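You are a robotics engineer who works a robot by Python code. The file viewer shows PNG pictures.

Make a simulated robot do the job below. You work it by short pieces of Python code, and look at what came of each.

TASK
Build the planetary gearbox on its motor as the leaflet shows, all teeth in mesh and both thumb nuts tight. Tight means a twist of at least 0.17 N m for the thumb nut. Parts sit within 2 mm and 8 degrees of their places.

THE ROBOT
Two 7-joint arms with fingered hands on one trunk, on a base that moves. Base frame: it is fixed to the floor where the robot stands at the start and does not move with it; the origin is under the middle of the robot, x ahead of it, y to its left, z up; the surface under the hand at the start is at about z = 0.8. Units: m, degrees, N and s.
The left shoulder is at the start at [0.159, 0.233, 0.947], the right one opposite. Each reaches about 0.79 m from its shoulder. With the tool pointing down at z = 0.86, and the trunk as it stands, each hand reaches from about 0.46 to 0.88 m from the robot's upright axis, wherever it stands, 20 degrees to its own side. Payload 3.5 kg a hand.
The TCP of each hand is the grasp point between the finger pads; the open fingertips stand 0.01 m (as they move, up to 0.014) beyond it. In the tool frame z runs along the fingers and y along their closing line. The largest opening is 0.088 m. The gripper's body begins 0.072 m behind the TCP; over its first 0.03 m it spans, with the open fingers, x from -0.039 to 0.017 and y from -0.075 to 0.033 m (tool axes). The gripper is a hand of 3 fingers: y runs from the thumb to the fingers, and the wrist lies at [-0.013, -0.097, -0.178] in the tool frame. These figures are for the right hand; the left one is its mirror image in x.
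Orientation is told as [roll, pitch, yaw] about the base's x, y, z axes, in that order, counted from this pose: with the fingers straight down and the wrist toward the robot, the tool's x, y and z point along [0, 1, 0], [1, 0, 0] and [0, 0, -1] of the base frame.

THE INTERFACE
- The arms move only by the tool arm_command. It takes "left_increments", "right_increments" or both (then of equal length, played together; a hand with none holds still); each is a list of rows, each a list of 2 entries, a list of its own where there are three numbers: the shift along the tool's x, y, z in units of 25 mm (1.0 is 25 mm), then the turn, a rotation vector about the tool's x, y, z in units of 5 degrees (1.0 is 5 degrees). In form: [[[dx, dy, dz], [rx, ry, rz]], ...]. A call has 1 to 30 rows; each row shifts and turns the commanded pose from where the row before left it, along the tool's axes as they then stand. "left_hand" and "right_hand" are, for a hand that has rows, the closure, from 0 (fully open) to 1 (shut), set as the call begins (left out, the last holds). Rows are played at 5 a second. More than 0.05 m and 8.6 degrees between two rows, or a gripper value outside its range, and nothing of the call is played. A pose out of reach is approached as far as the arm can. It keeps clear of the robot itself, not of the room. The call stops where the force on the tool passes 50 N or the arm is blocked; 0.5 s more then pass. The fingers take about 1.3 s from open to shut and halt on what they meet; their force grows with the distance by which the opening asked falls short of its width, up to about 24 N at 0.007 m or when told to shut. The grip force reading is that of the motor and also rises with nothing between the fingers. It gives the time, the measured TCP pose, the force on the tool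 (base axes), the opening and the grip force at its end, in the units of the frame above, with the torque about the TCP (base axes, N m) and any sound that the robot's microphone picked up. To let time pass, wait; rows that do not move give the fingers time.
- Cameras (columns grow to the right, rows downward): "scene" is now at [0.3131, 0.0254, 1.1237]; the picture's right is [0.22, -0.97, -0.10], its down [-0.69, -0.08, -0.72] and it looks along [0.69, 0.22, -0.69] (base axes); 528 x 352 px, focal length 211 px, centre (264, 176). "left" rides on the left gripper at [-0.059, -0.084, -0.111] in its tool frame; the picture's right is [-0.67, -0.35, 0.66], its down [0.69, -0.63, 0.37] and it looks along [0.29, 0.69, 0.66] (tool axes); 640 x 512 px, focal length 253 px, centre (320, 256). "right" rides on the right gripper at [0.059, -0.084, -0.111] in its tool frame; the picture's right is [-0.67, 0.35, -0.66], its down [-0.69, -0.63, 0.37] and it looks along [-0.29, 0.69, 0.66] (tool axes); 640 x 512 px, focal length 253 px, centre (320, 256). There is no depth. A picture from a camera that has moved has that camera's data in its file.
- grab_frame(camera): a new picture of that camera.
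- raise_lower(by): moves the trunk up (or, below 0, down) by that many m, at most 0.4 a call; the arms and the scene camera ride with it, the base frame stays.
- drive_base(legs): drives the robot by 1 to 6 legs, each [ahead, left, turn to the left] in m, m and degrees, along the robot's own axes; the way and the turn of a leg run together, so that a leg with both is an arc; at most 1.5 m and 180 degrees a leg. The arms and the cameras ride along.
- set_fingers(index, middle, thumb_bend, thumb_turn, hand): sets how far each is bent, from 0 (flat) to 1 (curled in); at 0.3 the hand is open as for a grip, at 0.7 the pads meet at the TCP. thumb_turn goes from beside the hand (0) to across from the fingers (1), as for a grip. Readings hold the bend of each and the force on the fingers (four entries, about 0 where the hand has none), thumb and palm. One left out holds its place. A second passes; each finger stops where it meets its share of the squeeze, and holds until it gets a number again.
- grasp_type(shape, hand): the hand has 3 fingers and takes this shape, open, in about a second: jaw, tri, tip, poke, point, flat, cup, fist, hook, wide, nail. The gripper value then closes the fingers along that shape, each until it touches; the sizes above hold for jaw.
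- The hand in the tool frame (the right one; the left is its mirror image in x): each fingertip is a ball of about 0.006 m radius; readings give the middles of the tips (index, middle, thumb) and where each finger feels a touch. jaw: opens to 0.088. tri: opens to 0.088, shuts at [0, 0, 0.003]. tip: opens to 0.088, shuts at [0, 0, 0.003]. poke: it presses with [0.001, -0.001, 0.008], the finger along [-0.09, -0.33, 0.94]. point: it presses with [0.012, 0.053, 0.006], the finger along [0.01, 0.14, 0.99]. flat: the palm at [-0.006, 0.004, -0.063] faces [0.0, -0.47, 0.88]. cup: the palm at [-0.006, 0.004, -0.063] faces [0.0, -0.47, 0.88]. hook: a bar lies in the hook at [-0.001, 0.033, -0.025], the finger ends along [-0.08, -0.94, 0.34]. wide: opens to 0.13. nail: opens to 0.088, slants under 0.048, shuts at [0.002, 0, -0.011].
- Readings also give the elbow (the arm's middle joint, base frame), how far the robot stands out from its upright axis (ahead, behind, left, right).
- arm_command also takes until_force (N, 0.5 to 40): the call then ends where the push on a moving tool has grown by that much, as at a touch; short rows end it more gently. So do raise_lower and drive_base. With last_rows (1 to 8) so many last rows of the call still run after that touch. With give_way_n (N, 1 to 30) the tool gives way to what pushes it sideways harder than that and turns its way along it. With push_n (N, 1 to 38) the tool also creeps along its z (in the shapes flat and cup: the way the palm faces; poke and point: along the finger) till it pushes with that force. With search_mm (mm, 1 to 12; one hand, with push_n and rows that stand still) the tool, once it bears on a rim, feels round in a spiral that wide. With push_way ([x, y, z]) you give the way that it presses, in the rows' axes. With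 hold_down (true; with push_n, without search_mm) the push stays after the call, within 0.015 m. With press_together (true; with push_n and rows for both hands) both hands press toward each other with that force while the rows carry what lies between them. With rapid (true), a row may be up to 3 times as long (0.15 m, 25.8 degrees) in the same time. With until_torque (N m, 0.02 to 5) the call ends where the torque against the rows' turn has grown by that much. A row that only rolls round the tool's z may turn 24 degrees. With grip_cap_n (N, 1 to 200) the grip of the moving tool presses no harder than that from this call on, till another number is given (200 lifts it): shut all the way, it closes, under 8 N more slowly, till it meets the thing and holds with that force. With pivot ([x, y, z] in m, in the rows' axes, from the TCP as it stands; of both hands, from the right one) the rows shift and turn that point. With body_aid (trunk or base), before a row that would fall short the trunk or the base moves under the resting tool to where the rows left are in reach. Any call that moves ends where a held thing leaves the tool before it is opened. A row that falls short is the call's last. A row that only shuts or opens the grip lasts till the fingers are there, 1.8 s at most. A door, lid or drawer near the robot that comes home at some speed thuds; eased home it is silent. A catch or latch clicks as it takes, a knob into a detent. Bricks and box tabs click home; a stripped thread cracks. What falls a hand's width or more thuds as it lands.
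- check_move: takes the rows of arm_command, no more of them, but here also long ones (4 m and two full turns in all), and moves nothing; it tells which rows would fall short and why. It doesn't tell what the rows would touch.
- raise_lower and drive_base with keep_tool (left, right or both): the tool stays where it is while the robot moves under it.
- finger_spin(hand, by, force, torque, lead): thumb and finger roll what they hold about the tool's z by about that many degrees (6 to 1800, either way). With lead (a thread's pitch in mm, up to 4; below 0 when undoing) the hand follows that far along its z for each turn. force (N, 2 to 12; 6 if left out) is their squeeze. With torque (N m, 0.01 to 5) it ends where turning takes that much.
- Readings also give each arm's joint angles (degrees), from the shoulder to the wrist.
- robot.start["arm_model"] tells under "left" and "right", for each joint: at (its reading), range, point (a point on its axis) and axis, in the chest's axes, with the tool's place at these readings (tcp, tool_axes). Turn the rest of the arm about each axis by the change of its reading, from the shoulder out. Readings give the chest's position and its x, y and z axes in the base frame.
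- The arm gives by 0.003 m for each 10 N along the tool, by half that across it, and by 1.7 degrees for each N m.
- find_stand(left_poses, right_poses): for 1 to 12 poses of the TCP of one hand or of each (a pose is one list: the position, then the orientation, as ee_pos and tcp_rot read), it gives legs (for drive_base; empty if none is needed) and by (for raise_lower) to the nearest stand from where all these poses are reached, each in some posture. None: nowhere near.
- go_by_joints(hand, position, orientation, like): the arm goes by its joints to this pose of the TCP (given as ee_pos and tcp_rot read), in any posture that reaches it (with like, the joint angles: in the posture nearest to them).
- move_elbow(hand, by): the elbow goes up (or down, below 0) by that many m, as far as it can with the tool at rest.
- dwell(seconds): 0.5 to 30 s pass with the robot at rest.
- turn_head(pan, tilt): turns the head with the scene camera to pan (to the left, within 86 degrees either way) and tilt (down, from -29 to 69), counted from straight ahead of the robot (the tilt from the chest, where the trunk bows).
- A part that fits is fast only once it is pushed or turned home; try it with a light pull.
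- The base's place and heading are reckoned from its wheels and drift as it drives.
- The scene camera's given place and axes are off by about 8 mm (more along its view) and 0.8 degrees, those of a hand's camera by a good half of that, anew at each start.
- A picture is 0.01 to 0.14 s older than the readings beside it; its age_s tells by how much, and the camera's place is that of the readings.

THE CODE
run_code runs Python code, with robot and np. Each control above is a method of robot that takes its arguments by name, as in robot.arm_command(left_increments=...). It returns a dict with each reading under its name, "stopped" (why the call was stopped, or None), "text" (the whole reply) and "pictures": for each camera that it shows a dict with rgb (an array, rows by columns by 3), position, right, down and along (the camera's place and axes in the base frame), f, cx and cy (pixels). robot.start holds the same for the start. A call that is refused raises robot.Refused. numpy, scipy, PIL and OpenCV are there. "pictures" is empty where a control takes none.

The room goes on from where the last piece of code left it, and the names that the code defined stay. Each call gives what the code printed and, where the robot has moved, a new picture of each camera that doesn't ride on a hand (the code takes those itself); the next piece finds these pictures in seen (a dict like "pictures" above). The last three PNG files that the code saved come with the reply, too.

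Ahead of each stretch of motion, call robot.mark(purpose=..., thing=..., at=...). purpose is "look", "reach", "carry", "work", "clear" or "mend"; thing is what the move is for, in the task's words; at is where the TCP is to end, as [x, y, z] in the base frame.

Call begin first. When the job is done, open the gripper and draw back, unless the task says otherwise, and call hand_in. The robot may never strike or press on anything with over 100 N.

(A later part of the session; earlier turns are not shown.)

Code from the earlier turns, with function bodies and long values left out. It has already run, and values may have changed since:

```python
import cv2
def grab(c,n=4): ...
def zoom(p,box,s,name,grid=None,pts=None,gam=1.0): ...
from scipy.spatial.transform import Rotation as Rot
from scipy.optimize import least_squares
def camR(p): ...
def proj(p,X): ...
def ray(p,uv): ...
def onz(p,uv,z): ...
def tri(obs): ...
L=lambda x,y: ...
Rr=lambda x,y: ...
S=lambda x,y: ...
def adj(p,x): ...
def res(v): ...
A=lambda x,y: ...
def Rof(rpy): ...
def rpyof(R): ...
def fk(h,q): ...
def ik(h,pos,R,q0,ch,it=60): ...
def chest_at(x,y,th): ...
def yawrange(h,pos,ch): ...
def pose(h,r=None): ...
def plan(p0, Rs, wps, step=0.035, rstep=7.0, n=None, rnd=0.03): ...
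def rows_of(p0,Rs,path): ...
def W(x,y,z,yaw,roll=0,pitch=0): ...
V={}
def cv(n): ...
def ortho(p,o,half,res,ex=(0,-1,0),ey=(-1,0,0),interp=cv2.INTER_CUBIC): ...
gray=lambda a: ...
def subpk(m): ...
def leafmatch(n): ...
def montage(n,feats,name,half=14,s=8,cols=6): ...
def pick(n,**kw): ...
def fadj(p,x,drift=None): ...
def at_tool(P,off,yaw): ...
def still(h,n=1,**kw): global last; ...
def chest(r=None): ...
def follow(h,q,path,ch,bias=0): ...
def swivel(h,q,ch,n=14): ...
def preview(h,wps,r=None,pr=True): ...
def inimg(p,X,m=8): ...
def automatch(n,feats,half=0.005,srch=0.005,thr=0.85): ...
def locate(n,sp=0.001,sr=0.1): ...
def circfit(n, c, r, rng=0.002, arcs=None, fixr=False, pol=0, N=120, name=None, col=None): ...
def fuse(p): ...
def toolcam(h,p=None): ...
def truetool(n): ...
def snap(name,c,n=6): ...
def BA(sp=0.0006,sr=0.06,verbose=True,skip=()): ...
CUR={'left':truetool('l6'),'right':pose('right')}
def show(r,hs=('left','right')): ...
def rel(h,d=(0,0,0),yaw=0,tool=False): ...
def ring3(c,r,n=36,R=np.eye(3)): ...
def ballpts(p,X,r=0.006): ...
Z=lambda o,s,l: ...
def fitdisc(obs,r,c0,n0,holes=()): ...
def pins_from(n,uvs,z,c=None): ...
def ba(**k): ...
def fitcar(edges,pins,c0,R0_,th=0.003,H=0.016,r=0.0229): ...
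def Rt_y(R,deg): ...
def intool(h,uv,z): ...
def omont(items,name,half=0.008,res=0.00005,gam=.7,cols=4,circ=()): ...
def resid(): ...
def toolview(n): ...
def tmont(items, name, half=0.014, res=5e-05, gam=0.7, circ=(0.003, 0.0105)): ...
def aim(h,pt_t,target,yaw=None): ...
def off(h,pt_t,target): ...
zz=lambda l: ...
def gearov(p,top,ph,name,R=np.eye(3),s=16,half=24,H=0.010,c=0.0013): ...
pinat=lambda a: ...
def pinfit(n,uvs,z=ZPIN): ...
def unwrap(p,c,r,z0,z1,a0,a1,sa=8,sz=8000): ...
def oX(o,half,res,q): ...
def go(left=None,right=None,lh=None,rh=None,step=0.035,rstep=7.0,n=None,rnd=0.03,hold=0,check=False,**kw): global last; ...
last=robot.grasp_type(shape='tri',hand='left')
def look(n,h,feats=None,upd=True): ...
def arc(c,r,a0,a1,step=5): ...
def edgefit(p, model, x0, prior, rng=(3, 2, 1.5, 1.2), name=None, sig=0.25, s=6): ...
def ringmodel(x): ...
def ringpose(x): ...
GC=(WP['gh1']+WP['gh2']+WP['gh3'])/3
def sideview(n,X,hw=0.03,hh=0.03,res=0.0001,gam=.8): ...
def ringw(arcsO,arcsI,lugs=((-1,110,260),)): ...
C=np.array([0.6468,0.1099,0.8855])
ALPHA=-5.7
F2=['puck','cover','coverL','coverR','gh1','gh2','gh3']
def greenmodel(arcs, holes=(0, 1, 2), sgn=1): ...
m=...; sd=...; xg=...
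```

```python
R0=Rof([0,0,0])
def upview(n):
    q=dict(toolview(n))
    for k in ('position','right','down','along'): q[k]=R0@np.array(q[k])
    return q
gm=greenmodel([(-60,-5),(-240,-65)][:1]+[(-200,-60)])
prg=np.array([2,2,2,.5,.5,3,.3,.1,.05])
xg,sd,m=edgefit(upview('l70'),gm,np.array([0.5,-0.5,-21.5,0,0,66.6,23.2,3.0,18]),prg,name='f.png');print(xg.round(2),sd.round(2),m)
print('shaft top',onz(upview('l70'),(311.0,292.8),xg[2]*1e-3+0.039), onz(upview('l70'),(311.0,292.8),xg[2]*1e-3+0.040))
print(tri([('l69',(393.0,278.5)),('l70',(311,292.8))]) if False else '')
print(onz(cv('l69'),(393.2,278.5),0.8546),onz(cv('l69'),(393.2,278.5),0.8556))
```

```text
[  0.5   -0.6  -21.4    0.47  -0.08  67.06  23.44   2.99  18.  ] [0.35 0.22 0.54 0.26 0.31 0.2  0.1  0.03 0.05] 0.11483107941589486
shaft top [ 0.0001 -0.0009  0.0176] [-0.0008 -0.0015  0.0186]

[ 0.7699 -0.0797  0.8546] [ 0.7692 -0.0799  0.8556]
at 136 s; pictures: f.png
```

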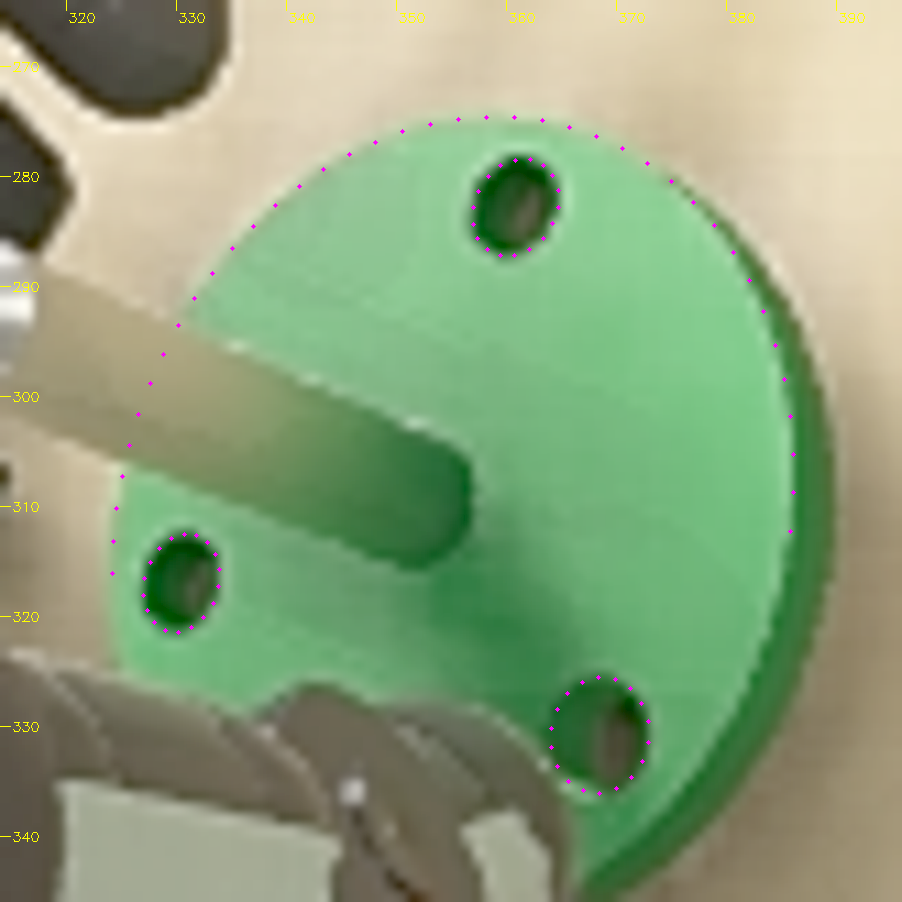

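```python
go(left=[rel('left',(-0.0006,-0.0003,0.003),tool=True)],hold=1)
still('left',1,left_hand=1.0,grip_cap_n=6)
snap('l71','left')
xg1,sd,m=edgefit(upview('l71'),gm,xg+[0.3,0.6,3,0,0,0,0,0,0],prg,name='f.png');print(xg1.round(2),sd.round(2),m)
zoom(V['l71'],(270,230,420,380),6,'a.png',10,gam=.7)
```

```text
t 136.4 stopped: None
left [0.7673, -0.0782, 0.834] [-0.2, 0.1, -20.1] F [0.0, -0.4, 0.4] M [0.0, 0.01, 0.02] w 0.0395 grip 0.0 [0.0, 0.0, 0.1, 0.1, 0.1, 0.0] tips [[-0.0068, 0.0243, 0.0033], [0.0079, 0.0258, 0.0034], [-0.0001, -0.0271, 0.0029]] elbow z 0.9903
t 138.5 stopped: None
left [0.7673, -0.0782, 0.8341] [-0.2, 0.1, -20.1] F [-0.5, -0.6, 0.7] M [0.01, -0.03, -0.01] w 0.0028 grip 4.0 [1.8, 2.4, 0.0, 0.1, 2.6, 0.1] tips [[-0.0071, 0.0022, 0.0031], [0.0079, 0.0051, 0.0031], [-0.0003, -0.0076, 0.0023]] elbow z 0.9903
   left_mean force : [-0.28, 0.02, -0.1]
   left_touch : [[-0.0024, 0.0019, 0.0028], [0.0046, 0.0032, 0.0034], [-0.0009, -0.0032, 0.0024]]
   right_mean force : [-0.12, -0.08, -0.02]
[  1.79   0.63 -16.96   0.54   1.99  71.54  23.35   2.97  18.  ] [0.5  0.3  0.77 0.32 0.39 0.24 0.11 0.04 0.05] 0.13326167361599311
at 139 s; pictures: scene, l71.png, f.png, a.png
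```

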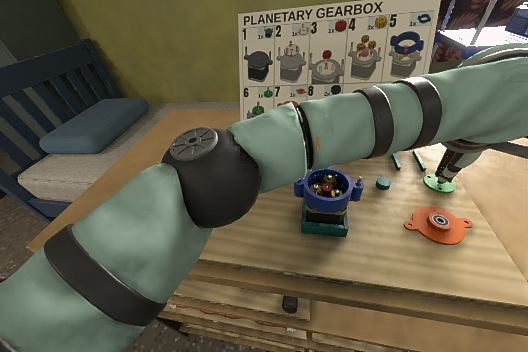

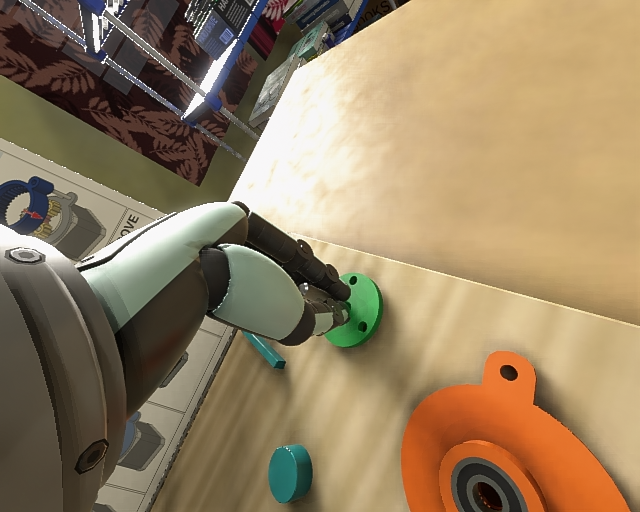

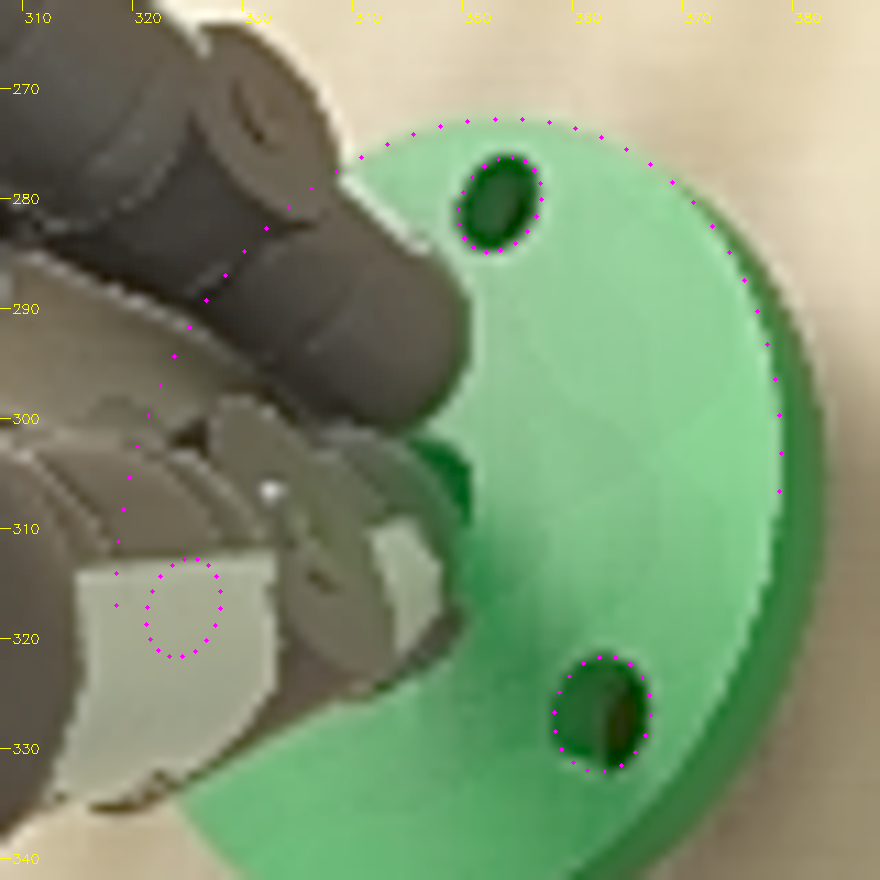

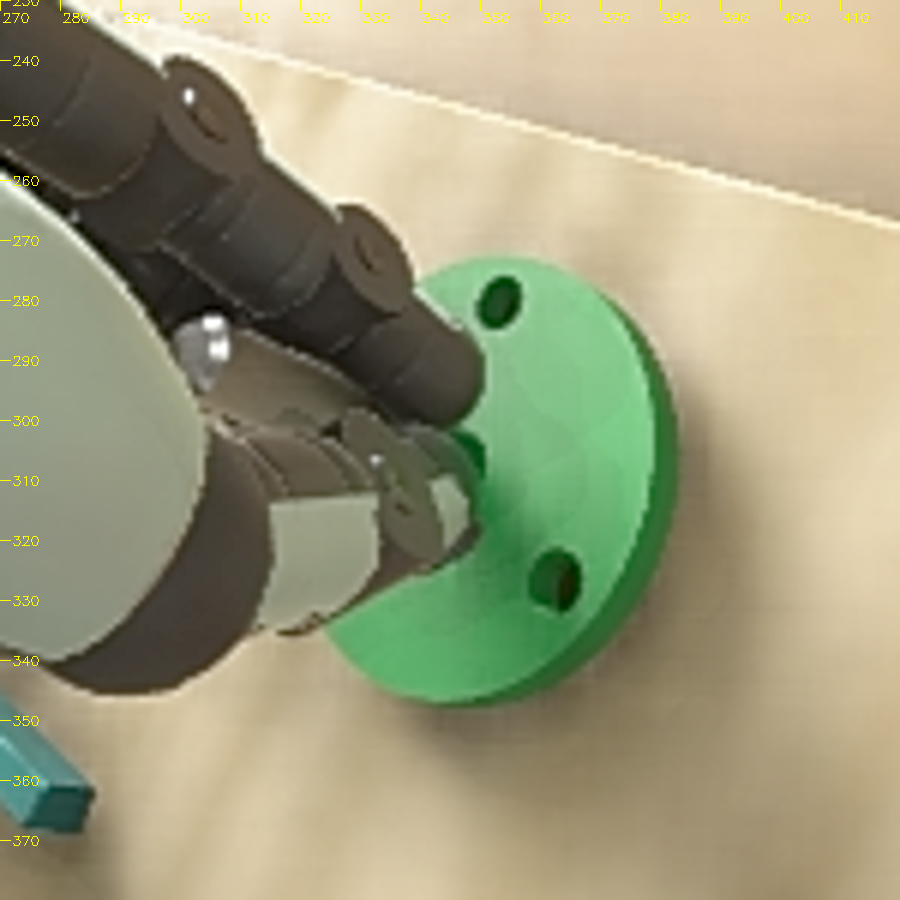

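```python
def gm2(x):
    R_=x[6]*1e-3;ph=x[5]
    A=[arc((0,0,0),R_,a,b) for a,b in [(-200,-40)]]+[arc((0,0,-x[9]*1e-3),R_,-215,-75)]
    A+=[arc((x[8]*1e-3*np.cos(np.radians(120*k+ph)),x[8]*1e-3*np.sin(np.radians(120*k+ph)),0),x[7]*1e-3,0,340,20) for k in (1,2)]
    P=np.vstack([a[0] for a in A]);T=np.vstack([a[1] for a in A]);R=Rot.from_rotvec(np.radians([x[3],x[4],0])).as_matrix()
    return P@R.T+x[:3]*1e-3,T@R.T
xa,sd,m=edgefit(upview('l70'),gm2,np.r_[xg,4.0],np.r_[prg[:3],.3,.3,3,.3,.1,.05,1]);print(xa.round(2),sd.round(2),m)
prg2=np.array([3,3,3,4,4,5,.02,.02,.02,.03])
xb,sd,m=edgefit(upview('l71'),gm2,np.r_[xg1[:6],xa[6:]],prg2);print(xb.round(2),sd.round(2),m)
robot.mark(purpose='carry',thing='green output disc',at=[C[0],C[1],0.907])
CUR['left']=(CUR['left'][0]+[-0.0015,0,0],CUR['left'][1])
p,R=CUR['left']
go(left=[(p+[0,0,0.012],R),W(0.762,-0.068,0.885,-26)],step=0.015,rnd=0.008,hold=1)
look('l72','left',feats=['puck','cover','coverL','coverR'])
xc,sd,m=edgefit(upview('l72'),gm2,xb,prg2,name='f.png');print(xc.round(2),sd.round(2),m)
```

```text
[  0.24  -0.65 -21.05   0.53  -0.08  67.24  23.45   3.    18.     4.63] [0.38 0.23 0.61 0.28 0.27 0.26 0.1  0.04 0.05 0.13] 0.1053860447888447
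[  1.8    0.73 -17.07   0.1    1.79  71.46  23.45   2.99  18.     4.63] [0.33 0.16 0.56 0.57 0.48 0.36 0.02 0.02 0.02 0.03] 0.14387051724922853
t 140.4 stopped: None
left [0.763, -0.0676, 0.8854] [0.0, 0.3, -25.9] F [-0.5, 1.6, -0.9] M [0.01, 0.0, 0.0] w 0.0 grip 4.1 [0.5, 3.3, 0.1, 0.0, 4.4, 0.1] tips [[-0.0072, -0.0015, 0.0034], [0.0079, 0.0051, 0.0031], [-0.0006, -0.0072, 0.0029]] elbow z 1.0106
   left_touch : [[-0.0001, 0.002, -0.0098], [0.0031, 0.0029, 0.003], [-0.0009, -0.002, 0.0017]]
l72 n 11 dpos(base,mm) [ 0.78 -1.06 -0.7 ] drot deg [-0.    0.03 -0.  ] sd [0.33 0.28 0.18] rms 1.93
l72 8 ['puck', 'cover', 'coverR'] 
 true [ 0.7638 -0.0682  0.8836] [ -0.02   0.15 -25.86] minus CUR mm [ 1.76 -0.19 -1.43] [-0.02  0.15  0.14]
[  4.39  -1.24 -17.22  -7.37  -3.32  67.63  23.45   3.    17.99   4.64] [0.32 0.13 0.61 0.68 0.44 0.57 0.02 0.02 0.02 0.03] 0.12601631387492757
at 140 s; pictures: scene, l72.png, f.png
```

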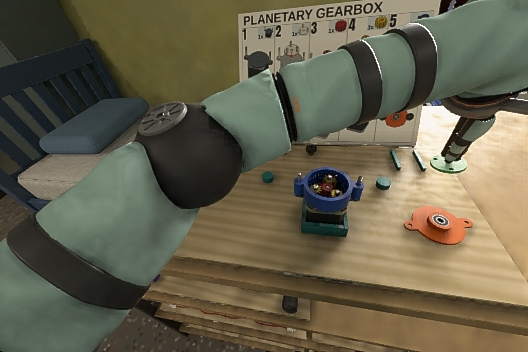

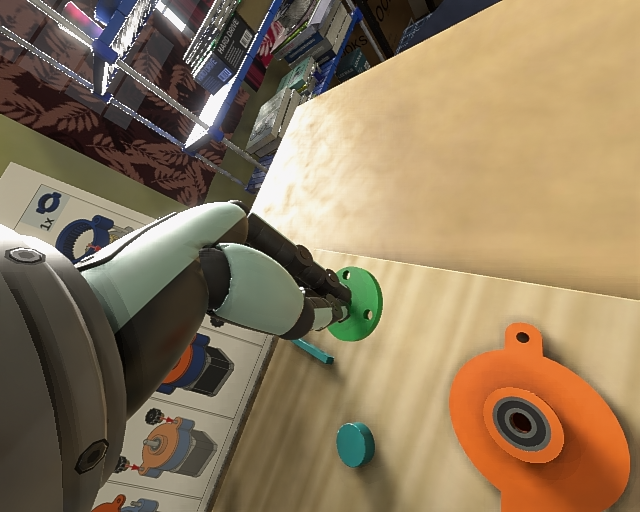

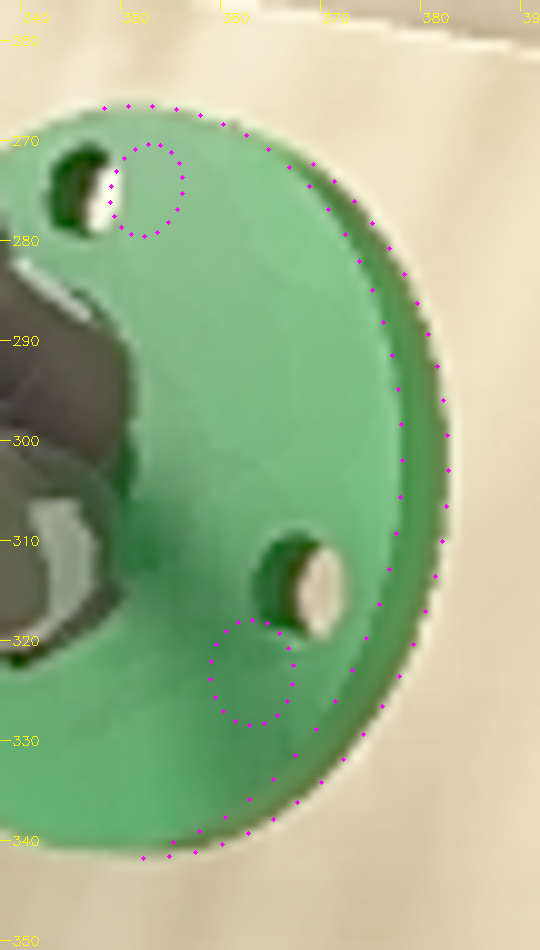

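```python
xc0=xc.copy();xc0[5]+=16
xc,sd,m=edgefit(upview('l72'),gm2,xc0,prg2);print(xc.round(2),sd.round(2),m)
snap('l73','left')
xd,sd,m=edgefit(upview('l73'),gm2,xc,prg2,name='f.png');print(xd.round(2),sd.round(2),m)
r=robot.grab_frame(camera='left');print({k:r[k] for k in r if k.startswith('left_') or k=='time_s'})
zoom(V['l73'],(270,230,420,380),6,'a.png',10,gam=.6)
```

```text
[  4.74  -1.24 -17.99  -8.47  -3.09  85.99  23.45   3.    18.     4.64] [0.21 0.11 0.35 0.5  0.33 0.37 0.02 0.02 0.02 0.03] 0.13567822971289034
[  4.78  -1.21 -18.08  -8.34  -3.1   85.86  23.44   3.01  18.     4.63] [0.21 0.11 0.34 0.48 0.31 0.27 0.02 0.02 0.02 0.03] 0.11585048350535695
{}
at 140 s; pictures: l73.png, f.png, a.png
```

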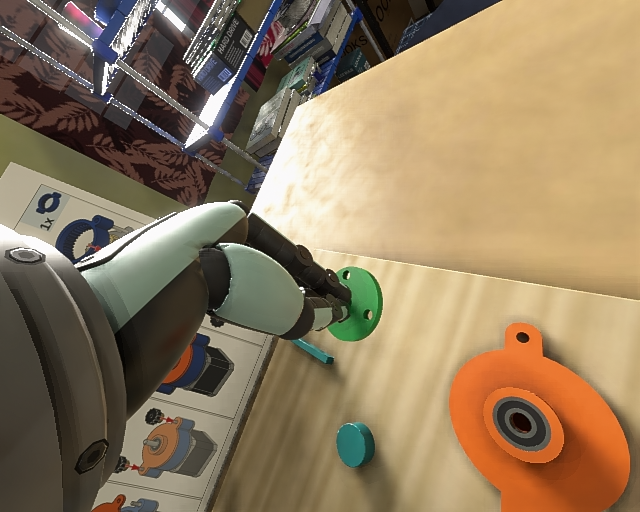

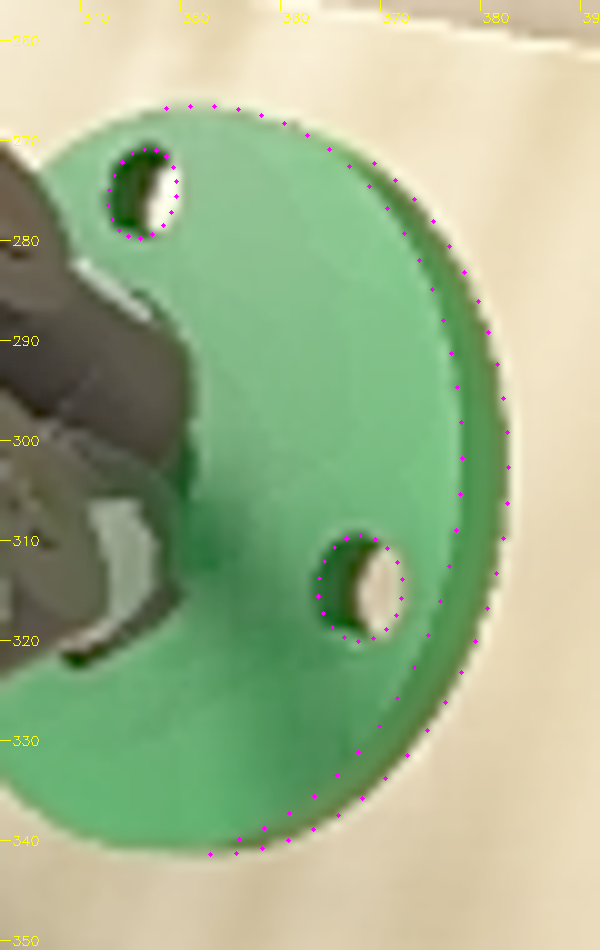

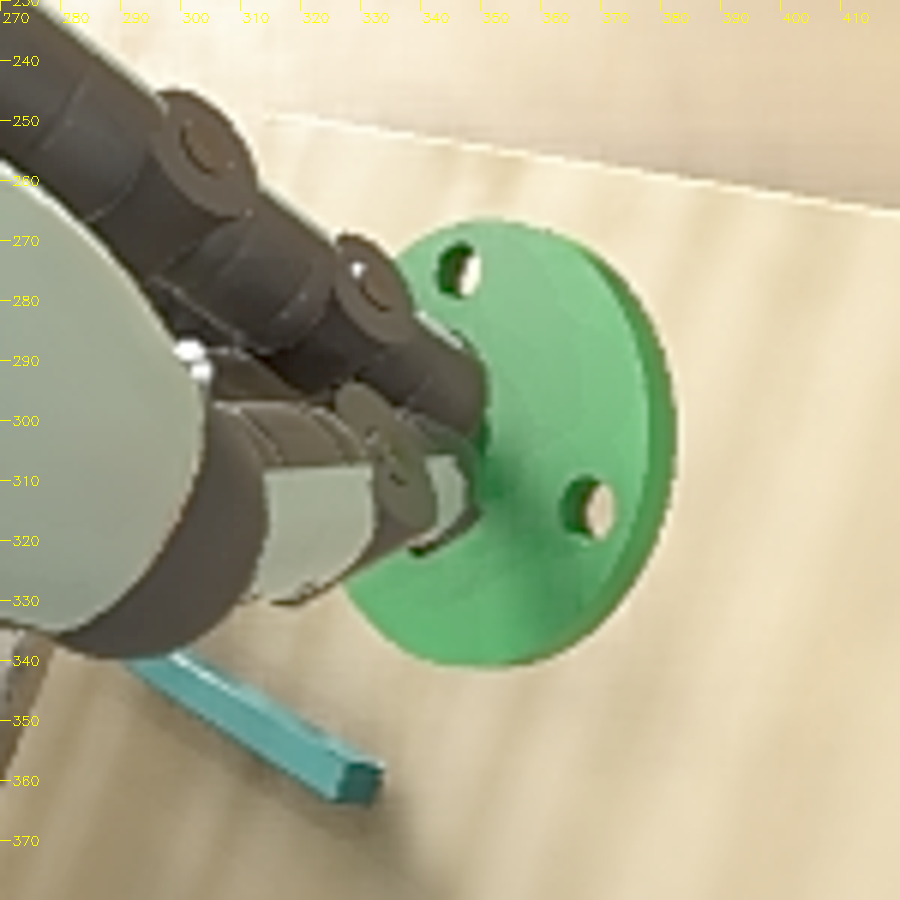

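```python
def discR(x): return Rot.from_rotvec(np.radians([x[3],x[4],0])).as_matrix()@Rot.from_euler('z',x[5],degrees=True).as_matrix()
def place(x,P,ang):
    # tool pose that puts the fitted part's reference point at P, level, at world angle ang
    Ru=Rot.from_euler('z',ang,degrees=True).as_matrix()@discR(x).T
    return (np.array(P)-Ru@(x[:3]*1e-3),Ru@R0)
def where(x,h='left'):
    p,R=CUR[h];Ru=R@R0.T;Rd=Ru@discR(x);return p+Ru@(x[:3]*1e-3),Rot.from_matrix(Rd).as_euler('xyz',degrees=True)
ZT=0.8903+0.0046  # disc top when its underside touches the pin tops
tg=place(xd,[C[0],C[1],ZT+0.010],ALPHA);print(tg[0],rpyof(tg[1]))
mid=(np.array([0.70,0.02,0.945]),Rot.from_rotvec(0.5*Rot.from_matrix(tg[1]@CUR['left'][1].T).as_rotvec()).as_matrix()@CUR['left'][1])
wps=[W(0.745,-0.045,0.925,-35),mid,(tg[0]+[0.003,-0.006,0.018],tg[1]),tg]
go(left=wps,check=True)
```

```text
[0.6455 0.1137 0.9232] [  8.3472   3.0905 -91.3296]
[ 0.745 -0.045  0.925] [  0.   0. -35.] q [127.  20. -63.  64. 102. -88.  57.] elbow [0.533 0.261 1.027]
[0.7   0.02  0.945] [  5.   0. -59.] q [121.  34. -55.  83. 113. -92.  38.] elbow [0.533 0.341 1.017]
[0.6485 0.1077 0.9412] [  8.   3. -91.] q [ 111.   46.  -45.   95.  135. -102.    7.] elbow [0.515 0.416 0.987]
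[0.6455 0.1137 0.9232] [  8.   3. -91.] q [ 108.   47.  -44.   98.  133. -101.    7.] elbow [0.512 0.425 0.974]
every row is in reach
left fingertips at the last pose, as now bent (base frame): [[0.638, 0.116, 0.919], [0.653, 0.11, 0.921], [0.644, 0.121, 0.922]]
at 140 s; pictures: scene
```

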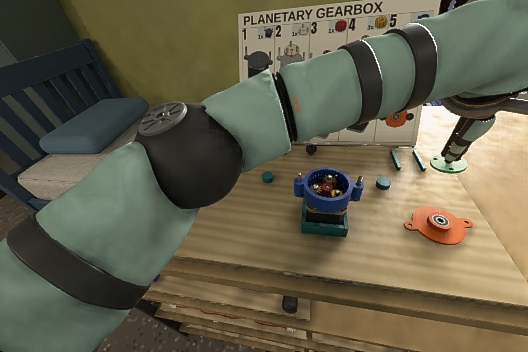

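```python
wps=[W(0.745,-0.045,0.925,-35),(mid[0]+[0,0,0.003],mid[1]),(tg[0]+[0.002,-0.004,0.022],tg[1]),tg]
go(left=wps,step=0.028,rstep=6,rnd=0.015,hold=2)
F3=['puck','cover','coverL','coverR','nutR','nutL']
look('l74','left',feats=F3)
xe,sd,m=edgefit(upview('l74'),gm2,xd,prg2,name='f.png');print(xe.round(2),sd.round(2),m)
print(where(xe))
zoom(V['l74'],(280,220,440,390),6,'a.png',10,gam=.6)
```

```text
t 145.0 stopped: None
left [0.6441, 0.1139, 0.9229] [8.4, 3.2, -91.5] F [0.2, -0.4, -0.2] M [-0.03, 0.01, -0.01] w 0.0 grip 4.9 [0.2, 1.7, 0.0, 0.0, 2.1, 0.0] tips [[-0.0073, -0.0019, 0.0023], [0.0078, 0.0032, 0.0028], [0.0005, -0.0042, 0.003]] elbow z 0.9771
   left_mean force : [-0.18, 0.15, -0.42]
   left_touch : [None, [0.0035, 0.005, -0.0005], [-0.0011, 0.0012, 0.0008]]
   right_mean force : [-0.01, -0.05, 0.17]
l74 n 11 dpos(base,mm) [0.31 0.13 0.27] drot deg [-0.02 -0.02  0.03] sd [0.37 0.38 0.32] rms 0.29
l74 7 ['cover', 'coverL', 'coverR', 'nutR'] 
 true [0.645  0.1135 0.9233] [  8.38   3.17 -91.42] minus CUR mm [-0.46 -0.27  0.07] [ 0.03  0.08 -0.09]
[-1.05 -3.83 -4.85 16.09 -1.49 88.73 23.44  3.02 18.    4.63] [0.58 0.39 1.09 1.36 0.81 0.29 0.02 0.02 0.02 0.03] 0.45074758154941424
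(array([0.6419, 0.1149, 0.918 ]), array([  2.492 , -24.3922,  -4.0208]))
at 145 s; pictures: scene, l74.png, f.png, a.png
```

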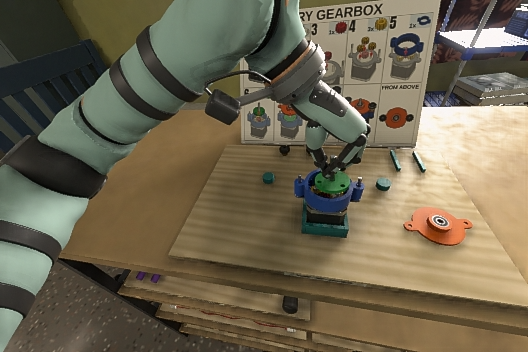

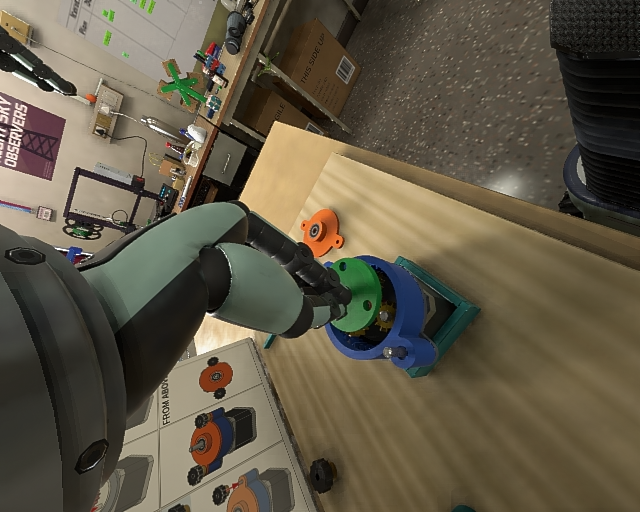

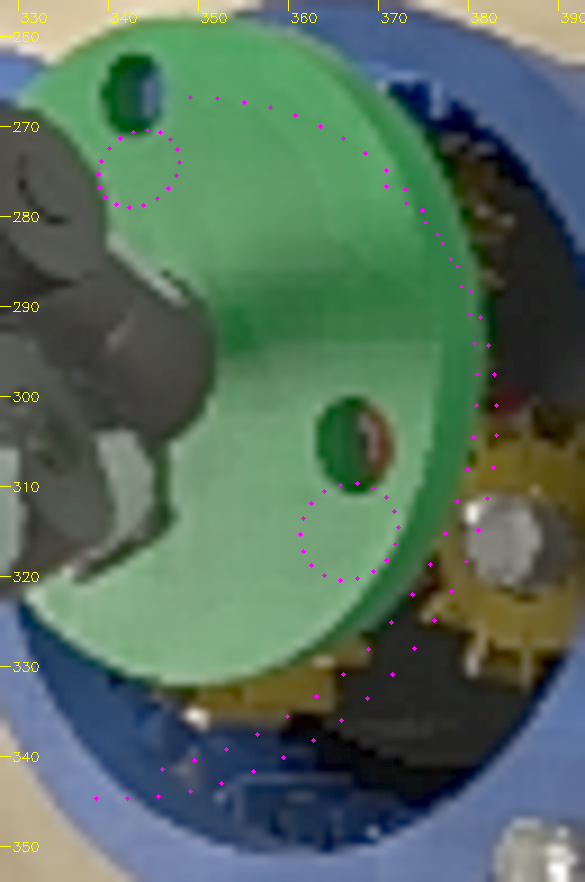

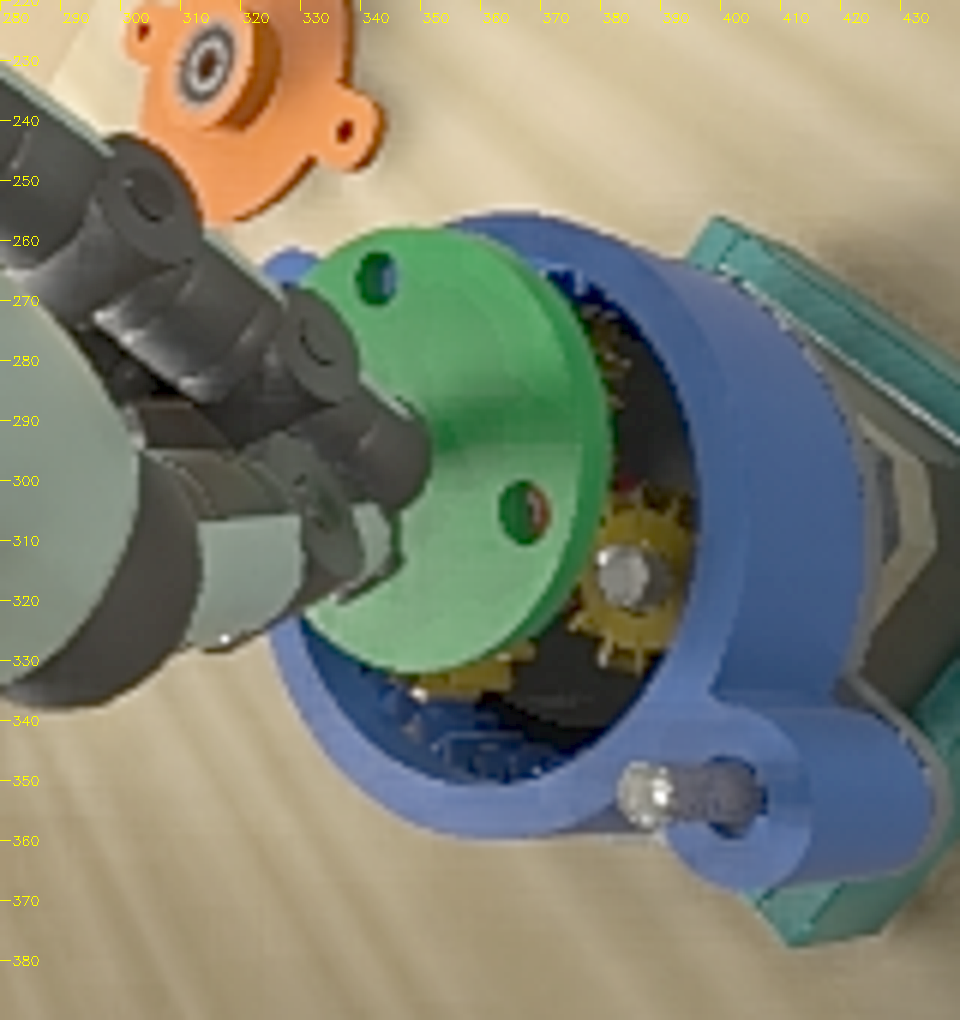

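```python
def ginit(n,x0,h1,h2):
    p=upview(n)
    def f(v):
        x=np.r_[v,x0[6:]];R=discR(x);H=np.array([x[:3]*1e-3+R@np.array([0.018*np.cos(np.radians(120*k)),0.018*np.sin(np.radians(120*k)),0]) for k in (2,1)])
        return np.r_[((proj(p,H)-np.array([h1,h2]))/0.3).ravel(),(v-x0[:6])/np.array([4,4,1,4,4,8])]
    return np.r_[least_squares(f,x0[:6]).x,x0[6:]]
x0=ginit('l74',xd,(342.7,266.5),(367.4,305.3));print(x0.round(2))
xe,sd,m=edgefit(upview('l74'),gm2,x0,prg2,name='f.png');print(xe.round(2),sd.round(2),m)
print(where(xe))
xw,sd,m=edgefit(cv('l74'),ringw([(20,150),(200,345)],[(20,150),(210,380)],((1,-120,120),)),np.array([647,110.2,893.8,98.3]),np.array([2,2,2,2]),name='g.png');print(xw,sd,m)
pinfit('l74',[(383.7,315.7)],0.8903)
snap('s75','scene');zoom(V['s75'],(285,140,385,215),10,'c.png',10,gam=.6)
```

```text
[ 10.3   -3.55 -17.45 -10.2  -10.02  85.73  23.44   3.01  18.     4.63]
[  8.92  -4.23 -16.09 -13.15  -9.07  85.73  23.45   3.06  18.     5.35] [0.24 0.13 0.35 0.52 0.4  0.25 0.02 0.04 0.02 0.14] 0.14376042114393345
(array([0.643 , 0.1055, 0.9063]), array([-6.2278,  4.3151, -6.4496]))
[646.6994 109.7614 893.8653  98.5402] [0.0697 0.0659 0.1326 0.0928] 0.1864170050501361
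[0.6378 0.1263 0.8903] 0.0187 118.8
at 145 s; pictures: g.png, s75.png, c.png
```

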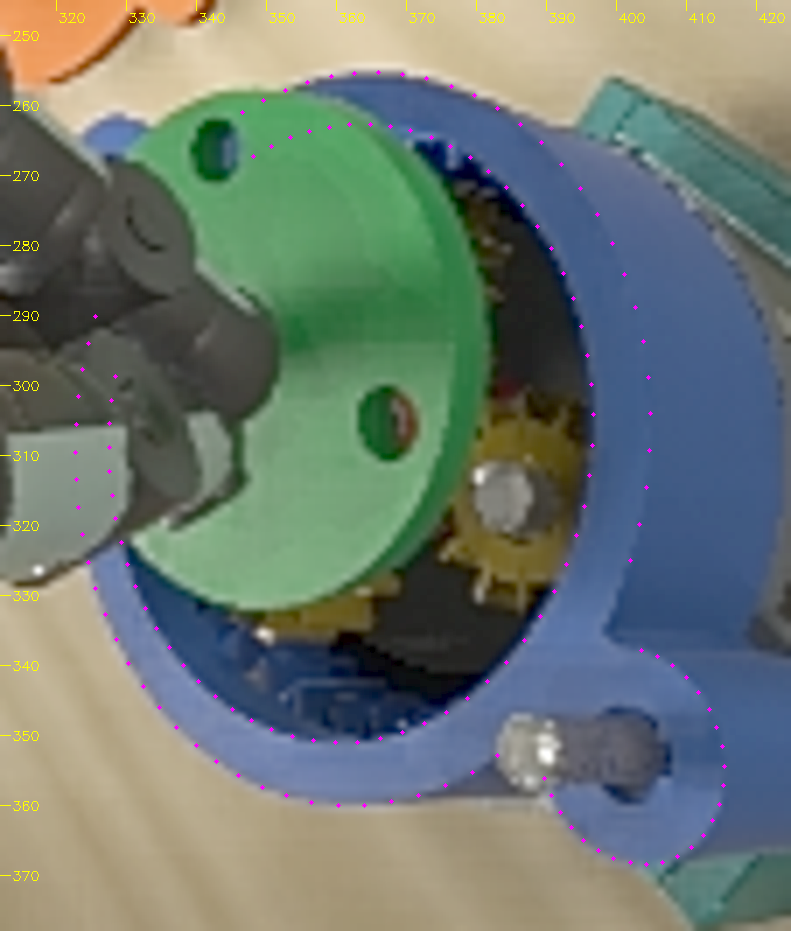

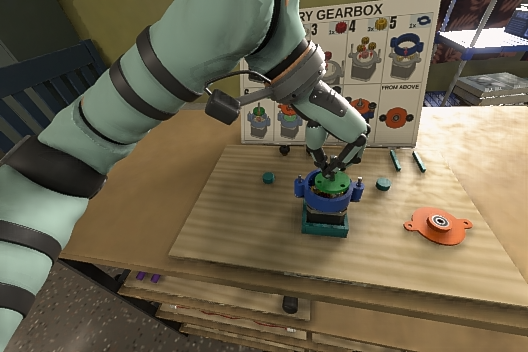

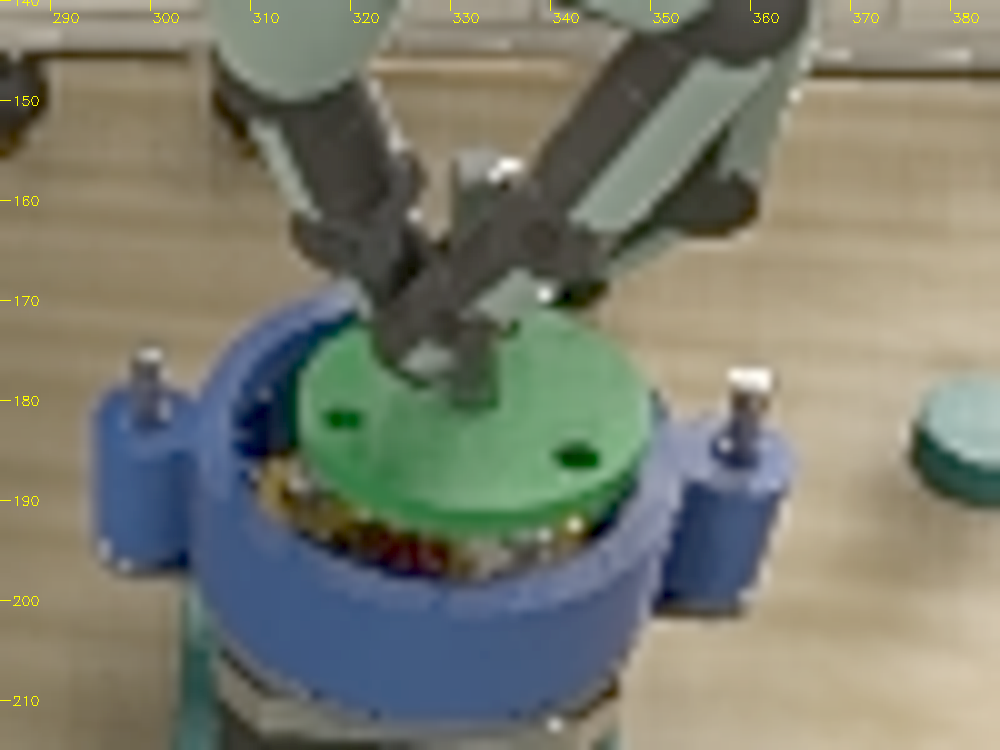

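```python
def mfit(views,x0,prior,rng=(2,1.5,1.2),names=None,sig=0.25):
    # views: list of (p, model); prior is quadratic
    x=np.array(x0,float);x0=x.copy();ims=[cv2.GaussianBlur(np.log(p['rgb'].astype(np.float32)+12),(0,0),0.5) for p,_ in views]
    for rg in rng:
        D=[]
        for (p,model),im in zip(views,ims):
            P,T=model(x);uv=proj(p,P);t=proj(p,P+T*1e-4)-uv;t/=np.linalg.norm(t,axis=1)[:,None];nn=np.stack([t[:,1],-t[:,0]],1)
            ss=np.arange(-rg-.5,rg+.51,0.1);q=(uv[:,None]+nn[:,None]*ss[None,:,None]-.5).astype(np.float32)
            S=cv2.remap(im,q[...,0],q[...,1],cv2.INTER_CUBIC);g=np.linalg.norm(S[:,10:]-S[:,:-10],axis=2);k=g.argmax(1);E=uv+nn*ss[5:-5][k][:,None]
            D.append((p,model,E,nn,np.clip(g.max(1)/0.15,0,1)))
        def f(v):
            r=np.concatenate([w*((proj(p,mo(v)[0])-E)*nn).sum(1)/sig for p,mo,E,nn,w in D]);return np.r_[np.sign(r)*np.sqrt(np.log1p(r*r)),(v-x0)/prior]
        r=least_squares(f,x,x_scale=prior);x=r.x
    sd=np.sqrt(np.diag(np.linalg.inv(r.jac.T@r.jac)))
    for (p,model),nm in zip(views,names or []):
        uv=proj(p,model(x)[0]);b=np.r_[uv.min(0)-10,uv.max(0)+10].astype(int);zoom(p,tuple(b),int(max(2,800/max(b[2]-b[0],b[3]-b[1]))),nm,10,pts=uv,gam=.6)
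    return x,sd,np.median(abs(r.fun[:-len(x)]))*sig
def gm3(top,bot,holes):
    def model(x):
        R_=0.02345;ph=x[5]
        A=[arc((0,0,0),R_,a,b) for a,b in top]+[arc((0,0,-0.0047),R_,a,b) for a,b in bot]
        A+=[arc((0.018*np.cos(np.radians(120*k+ph)),0.018*np.sin(np.radians(120*k+ph)),0),0.003,0,340,20) for k in holes]
        P=np.vstack([a[0] for a in A]);T=np.vstack([a[1] for a in A]);R=Rot.from_rotvec(np.radians([x[3],x[4],0])).as_matrix()
        return P@R.T+x[:3]*1e-3,T@R.T
    return model
gmh=gm3([(-235,-5)],[(-175,-70)],(1,2))
p6=np.array([4,4,4,6,6,6.])
xe,sd,m=mfit([(upview('l74'),gmh)],xe[:6],p6,names=['f.png']);print(xe.round(2),sd.round(2),m);print(where(xe))
# scene check: shift scene view so the ring matches, then overlay
ps=cv('s75')
xs,sd,m=mfit([(ps,ringw([(25,150)],[(25,150)],((1,-100,120),(-1,80,260))))],np.array([646.8,109.9,893.8,98.4]),np.array([3,3,3,1.]));print(xs,sd,m)
P,T=gm3([(0,360)],[],(0,1,2))(xe);p,R=CUR['left'];Pw=p+P@(R@R0.T).T+(xs[:3]*1e-3-[0.6468,0.1099,0.8938])
zoom(ps,(285,140,385,215),10,'c.png',10,pts=proj(ps,Pw),gam=.6)
```

```text
[  8.68  -4.35 -15.82 -13.09  -8.63  85.86] [0.16 0.1  0.23 0.42 0.29 0.19] 0.17485740936655247
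(array([0.6428, 0.1058, 0.9065]), array([-5.7756,  4.2991, -6.2686]))
[648.3861 110.2216 893.8493  98.3937] [0.4438 0.0986 0.4815 0.2174] 0.19696645866848275
at 145 s; pictures: f.png, c.png
```

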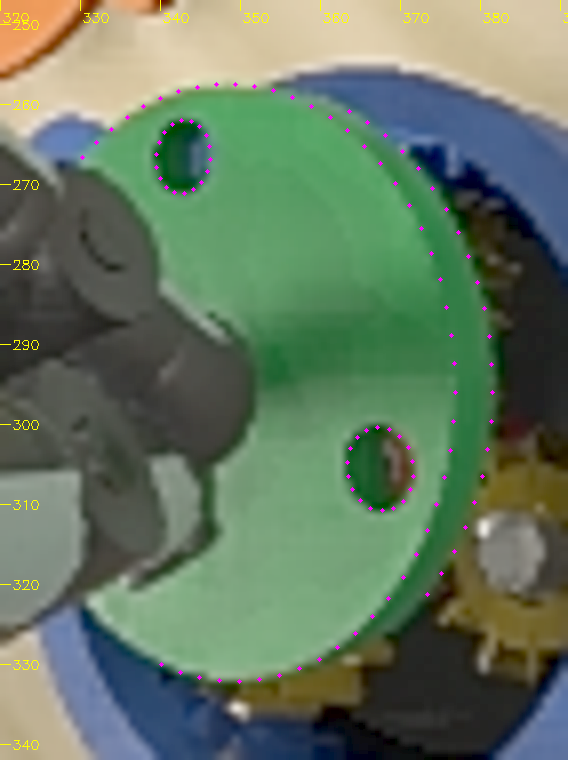

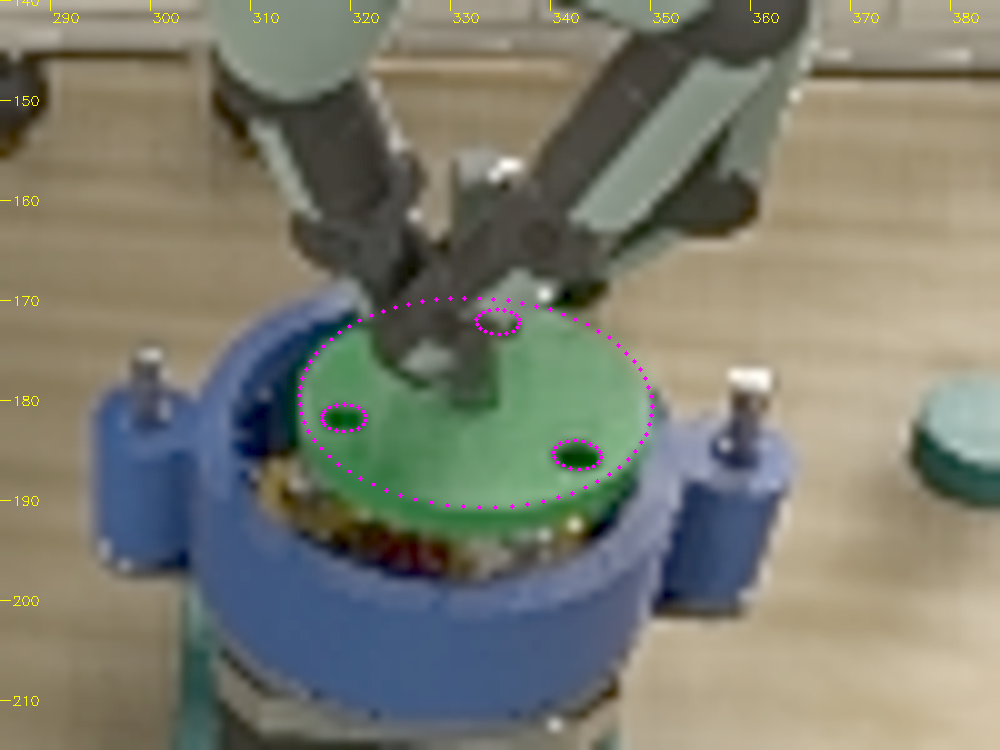

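```python
C=np.array([0.6467,0.1098,0.8855]);ALPHA=-3.5
tg=place(xe,[C[0],C[1],0.8978],ALPHA);print(tg[0],rpyof(tg[1]))
go(left=[tg],step=0.006,rstep=4,hold=1)
look('l75','left',feats=F3)
xf,sd,m=mfit([(upview('l75'),gmh)],xe,p6,rng=(4,3,2,1.5,1.2),names=['f.png']);print(xf.round(2),sd.round(2),m);print(where(xf))
rw=ringw([(20,150),(200,330)],[(20,150),(290,380)],((1,-120,120),))
xw,sd,m=mfit([(cv('l75'),rw)],np.array([646.7,109.8,893.85,98.5]),np.array([2,2,2,2.]),names=['g.png']);print(xw,sd,m)
```

```text
[0.6472 0.116  0.9153] [ 13.1867   8.5536 -88.3722]
t 146.2 stopped: None
left [0.647, 0.1179, 0.9152] [13.3, 8.3, -88.2] F [-0.2, -1.2, -1.0] M [0.02, -0.01, 0.01] w 0.0 grip 3.8 [0.1, 1.8, 0.0, 0.0, 2.0, 0.1] tips [[-0.0073, -0.0019, 0.0023], [0.0078, 0.0032, 0.0028], [0.0005, -0.0042, 0.003]] elbow z 0.9829
   left_touch : [None, [0.0032, 0.0046, 0.0001], [-0.0012, 0.0003, 0.0011]]
l75 n 14 dpos(base,mm) [ 0.5   0.11 -0.04] drot deg [-0.06  0.03  0.07] sd [0.36 0.38 0.31] rms 0.53
l75 10 ['cover', 'coverL', 'coverR', 'nutR'] 
 true [0.6474 0.1173 0.9153] [ 13.28   8.33 -88.34] minus CUR mm [ 0.25  1.37 -0.01] [ 0.09 -0.23  0.04]
[  8.76  -4.81 -15.31 -14.41  -9.5   86.28] [0.16 0.1  0.21 0.4  0.27 0.2 ] 0.15866856916113914
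(array([0.6464, 0.111 , 0.8982]), array([-1.1728,  1.155 , -3.079 ]))
[646.6167 110.0051 893.6028  98.5805] [0.0593 0.0487 0.1103 0.0782] 0.1242624026000554
at 146 s; pictures: scene, l75.png, f.png, g.png
```

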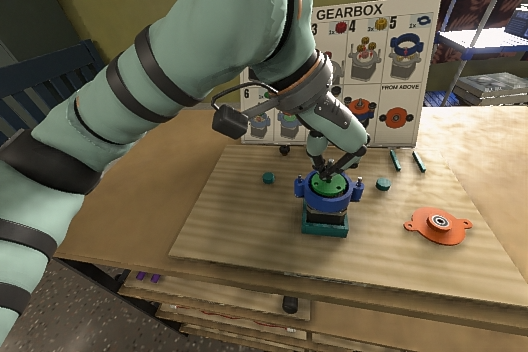

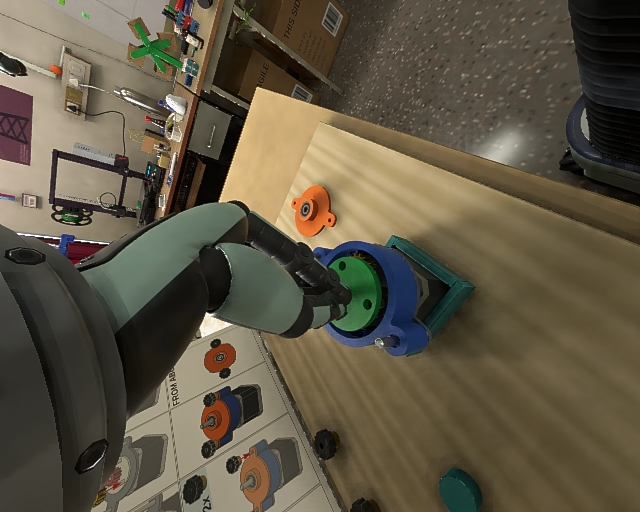

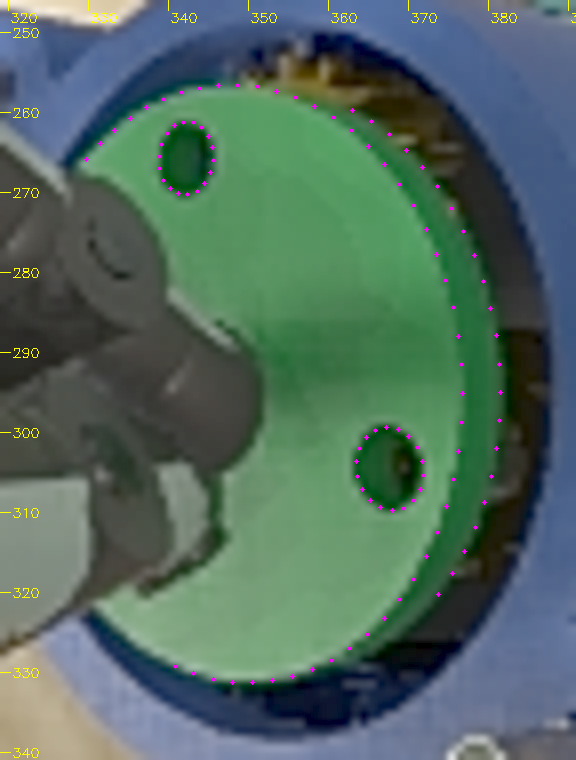

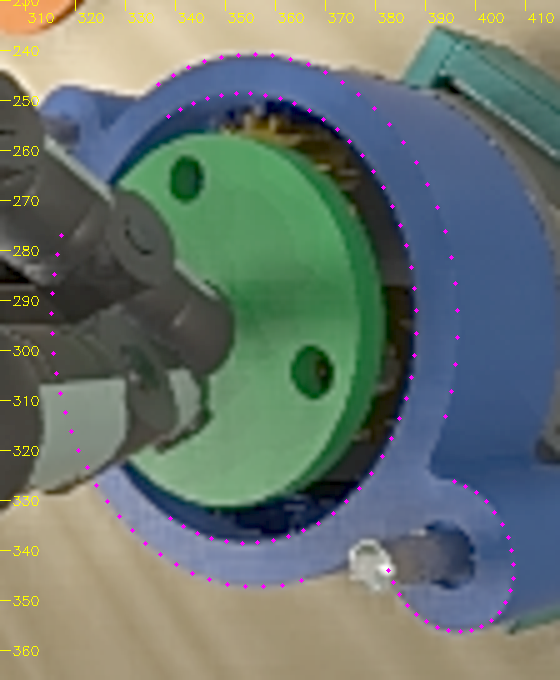

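```python
a=place(xf,[C[0]+0.0003,C[1]+0.0002,0.8965],ALPHA);b=(a[0]+[0,0,-0.0065],a[1])
go(left=[a,b],step=0.0022,rnd=0.0005,hold=1,until_force=2.5)
look('l76','left',feats=F3)
xg2,sd,m=mfit([(upview('l76'),gmh)],xf,p6,rng=(4,3,2,1.5,1.2),names=['f.png']);print(xg2.round(2),sd.round(2),m);print(where(xg2))
xw,sd,m=mfit([(cv('l76'),rw)],np.array([646.7,109.8,893.85,98.5]),np.array([2,2,2,2.]));print(xw,sd,m)
zoom(V['l76'],(290,220,420,370),6,'a.png',10,gam=.6)
snap('s76','scene');zoom(V['s76'],(285,140,385,215),10,'c.png',10,gam=.6)
```

```text
t 147.8 stopped: None
left [0.6464, 0.1162, 0.9084] [14.3, 9.6, -88.7] F [-0.5, 2.1, 1.0] M [0.0, 0.03, 0.01] w 0.0 grip 3.2 [3.0, 0.5, 0.1, 0.0, 0.0, 0.0] tips [[-0.0058, -0.0014, 0.0023], [0.0074, 0.0012, 0.0022], [0.0007, -0.0034, 0.0013]] elbow z 0.9814
   left_touch : [[-0.0046, 0.0027, 0.0028], [0.0046, 0.0048, -0.0011], None]
l76 n 13 dpos(base,mm) [ 0.35  0.22 -0.01] drot deg [-0.03  0.02  0.04] sd [0.32 0.37 0.29] rms 0.26
l76 9 ['cover', 'coverL', 'coverR', 'nutR'] 
 true [0.6474 0.1161 0.9078] [ 14.26   9.62 -88.74] minus CUR mm [-0.23  0.06  0.57] [-0.28  0.22 -0.17]
[  8.52  -4.89 -13.56  -8.14 -11.82  86.2 ] [0.18 0.11 0.24 0.66 0.38 0.28] 0.334652658323914
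(array([0.6462, 0.1101, 0.8922]), array([-1.6234, -6.0655, -4.4254]))
[646.8012 109.4079 893.7964  98.6325] [0.0592 0.0483 0.1042 0.0818] 0.14715146343280525
at 148 s; pictures: scene, a.png, s76.png, c.png
```

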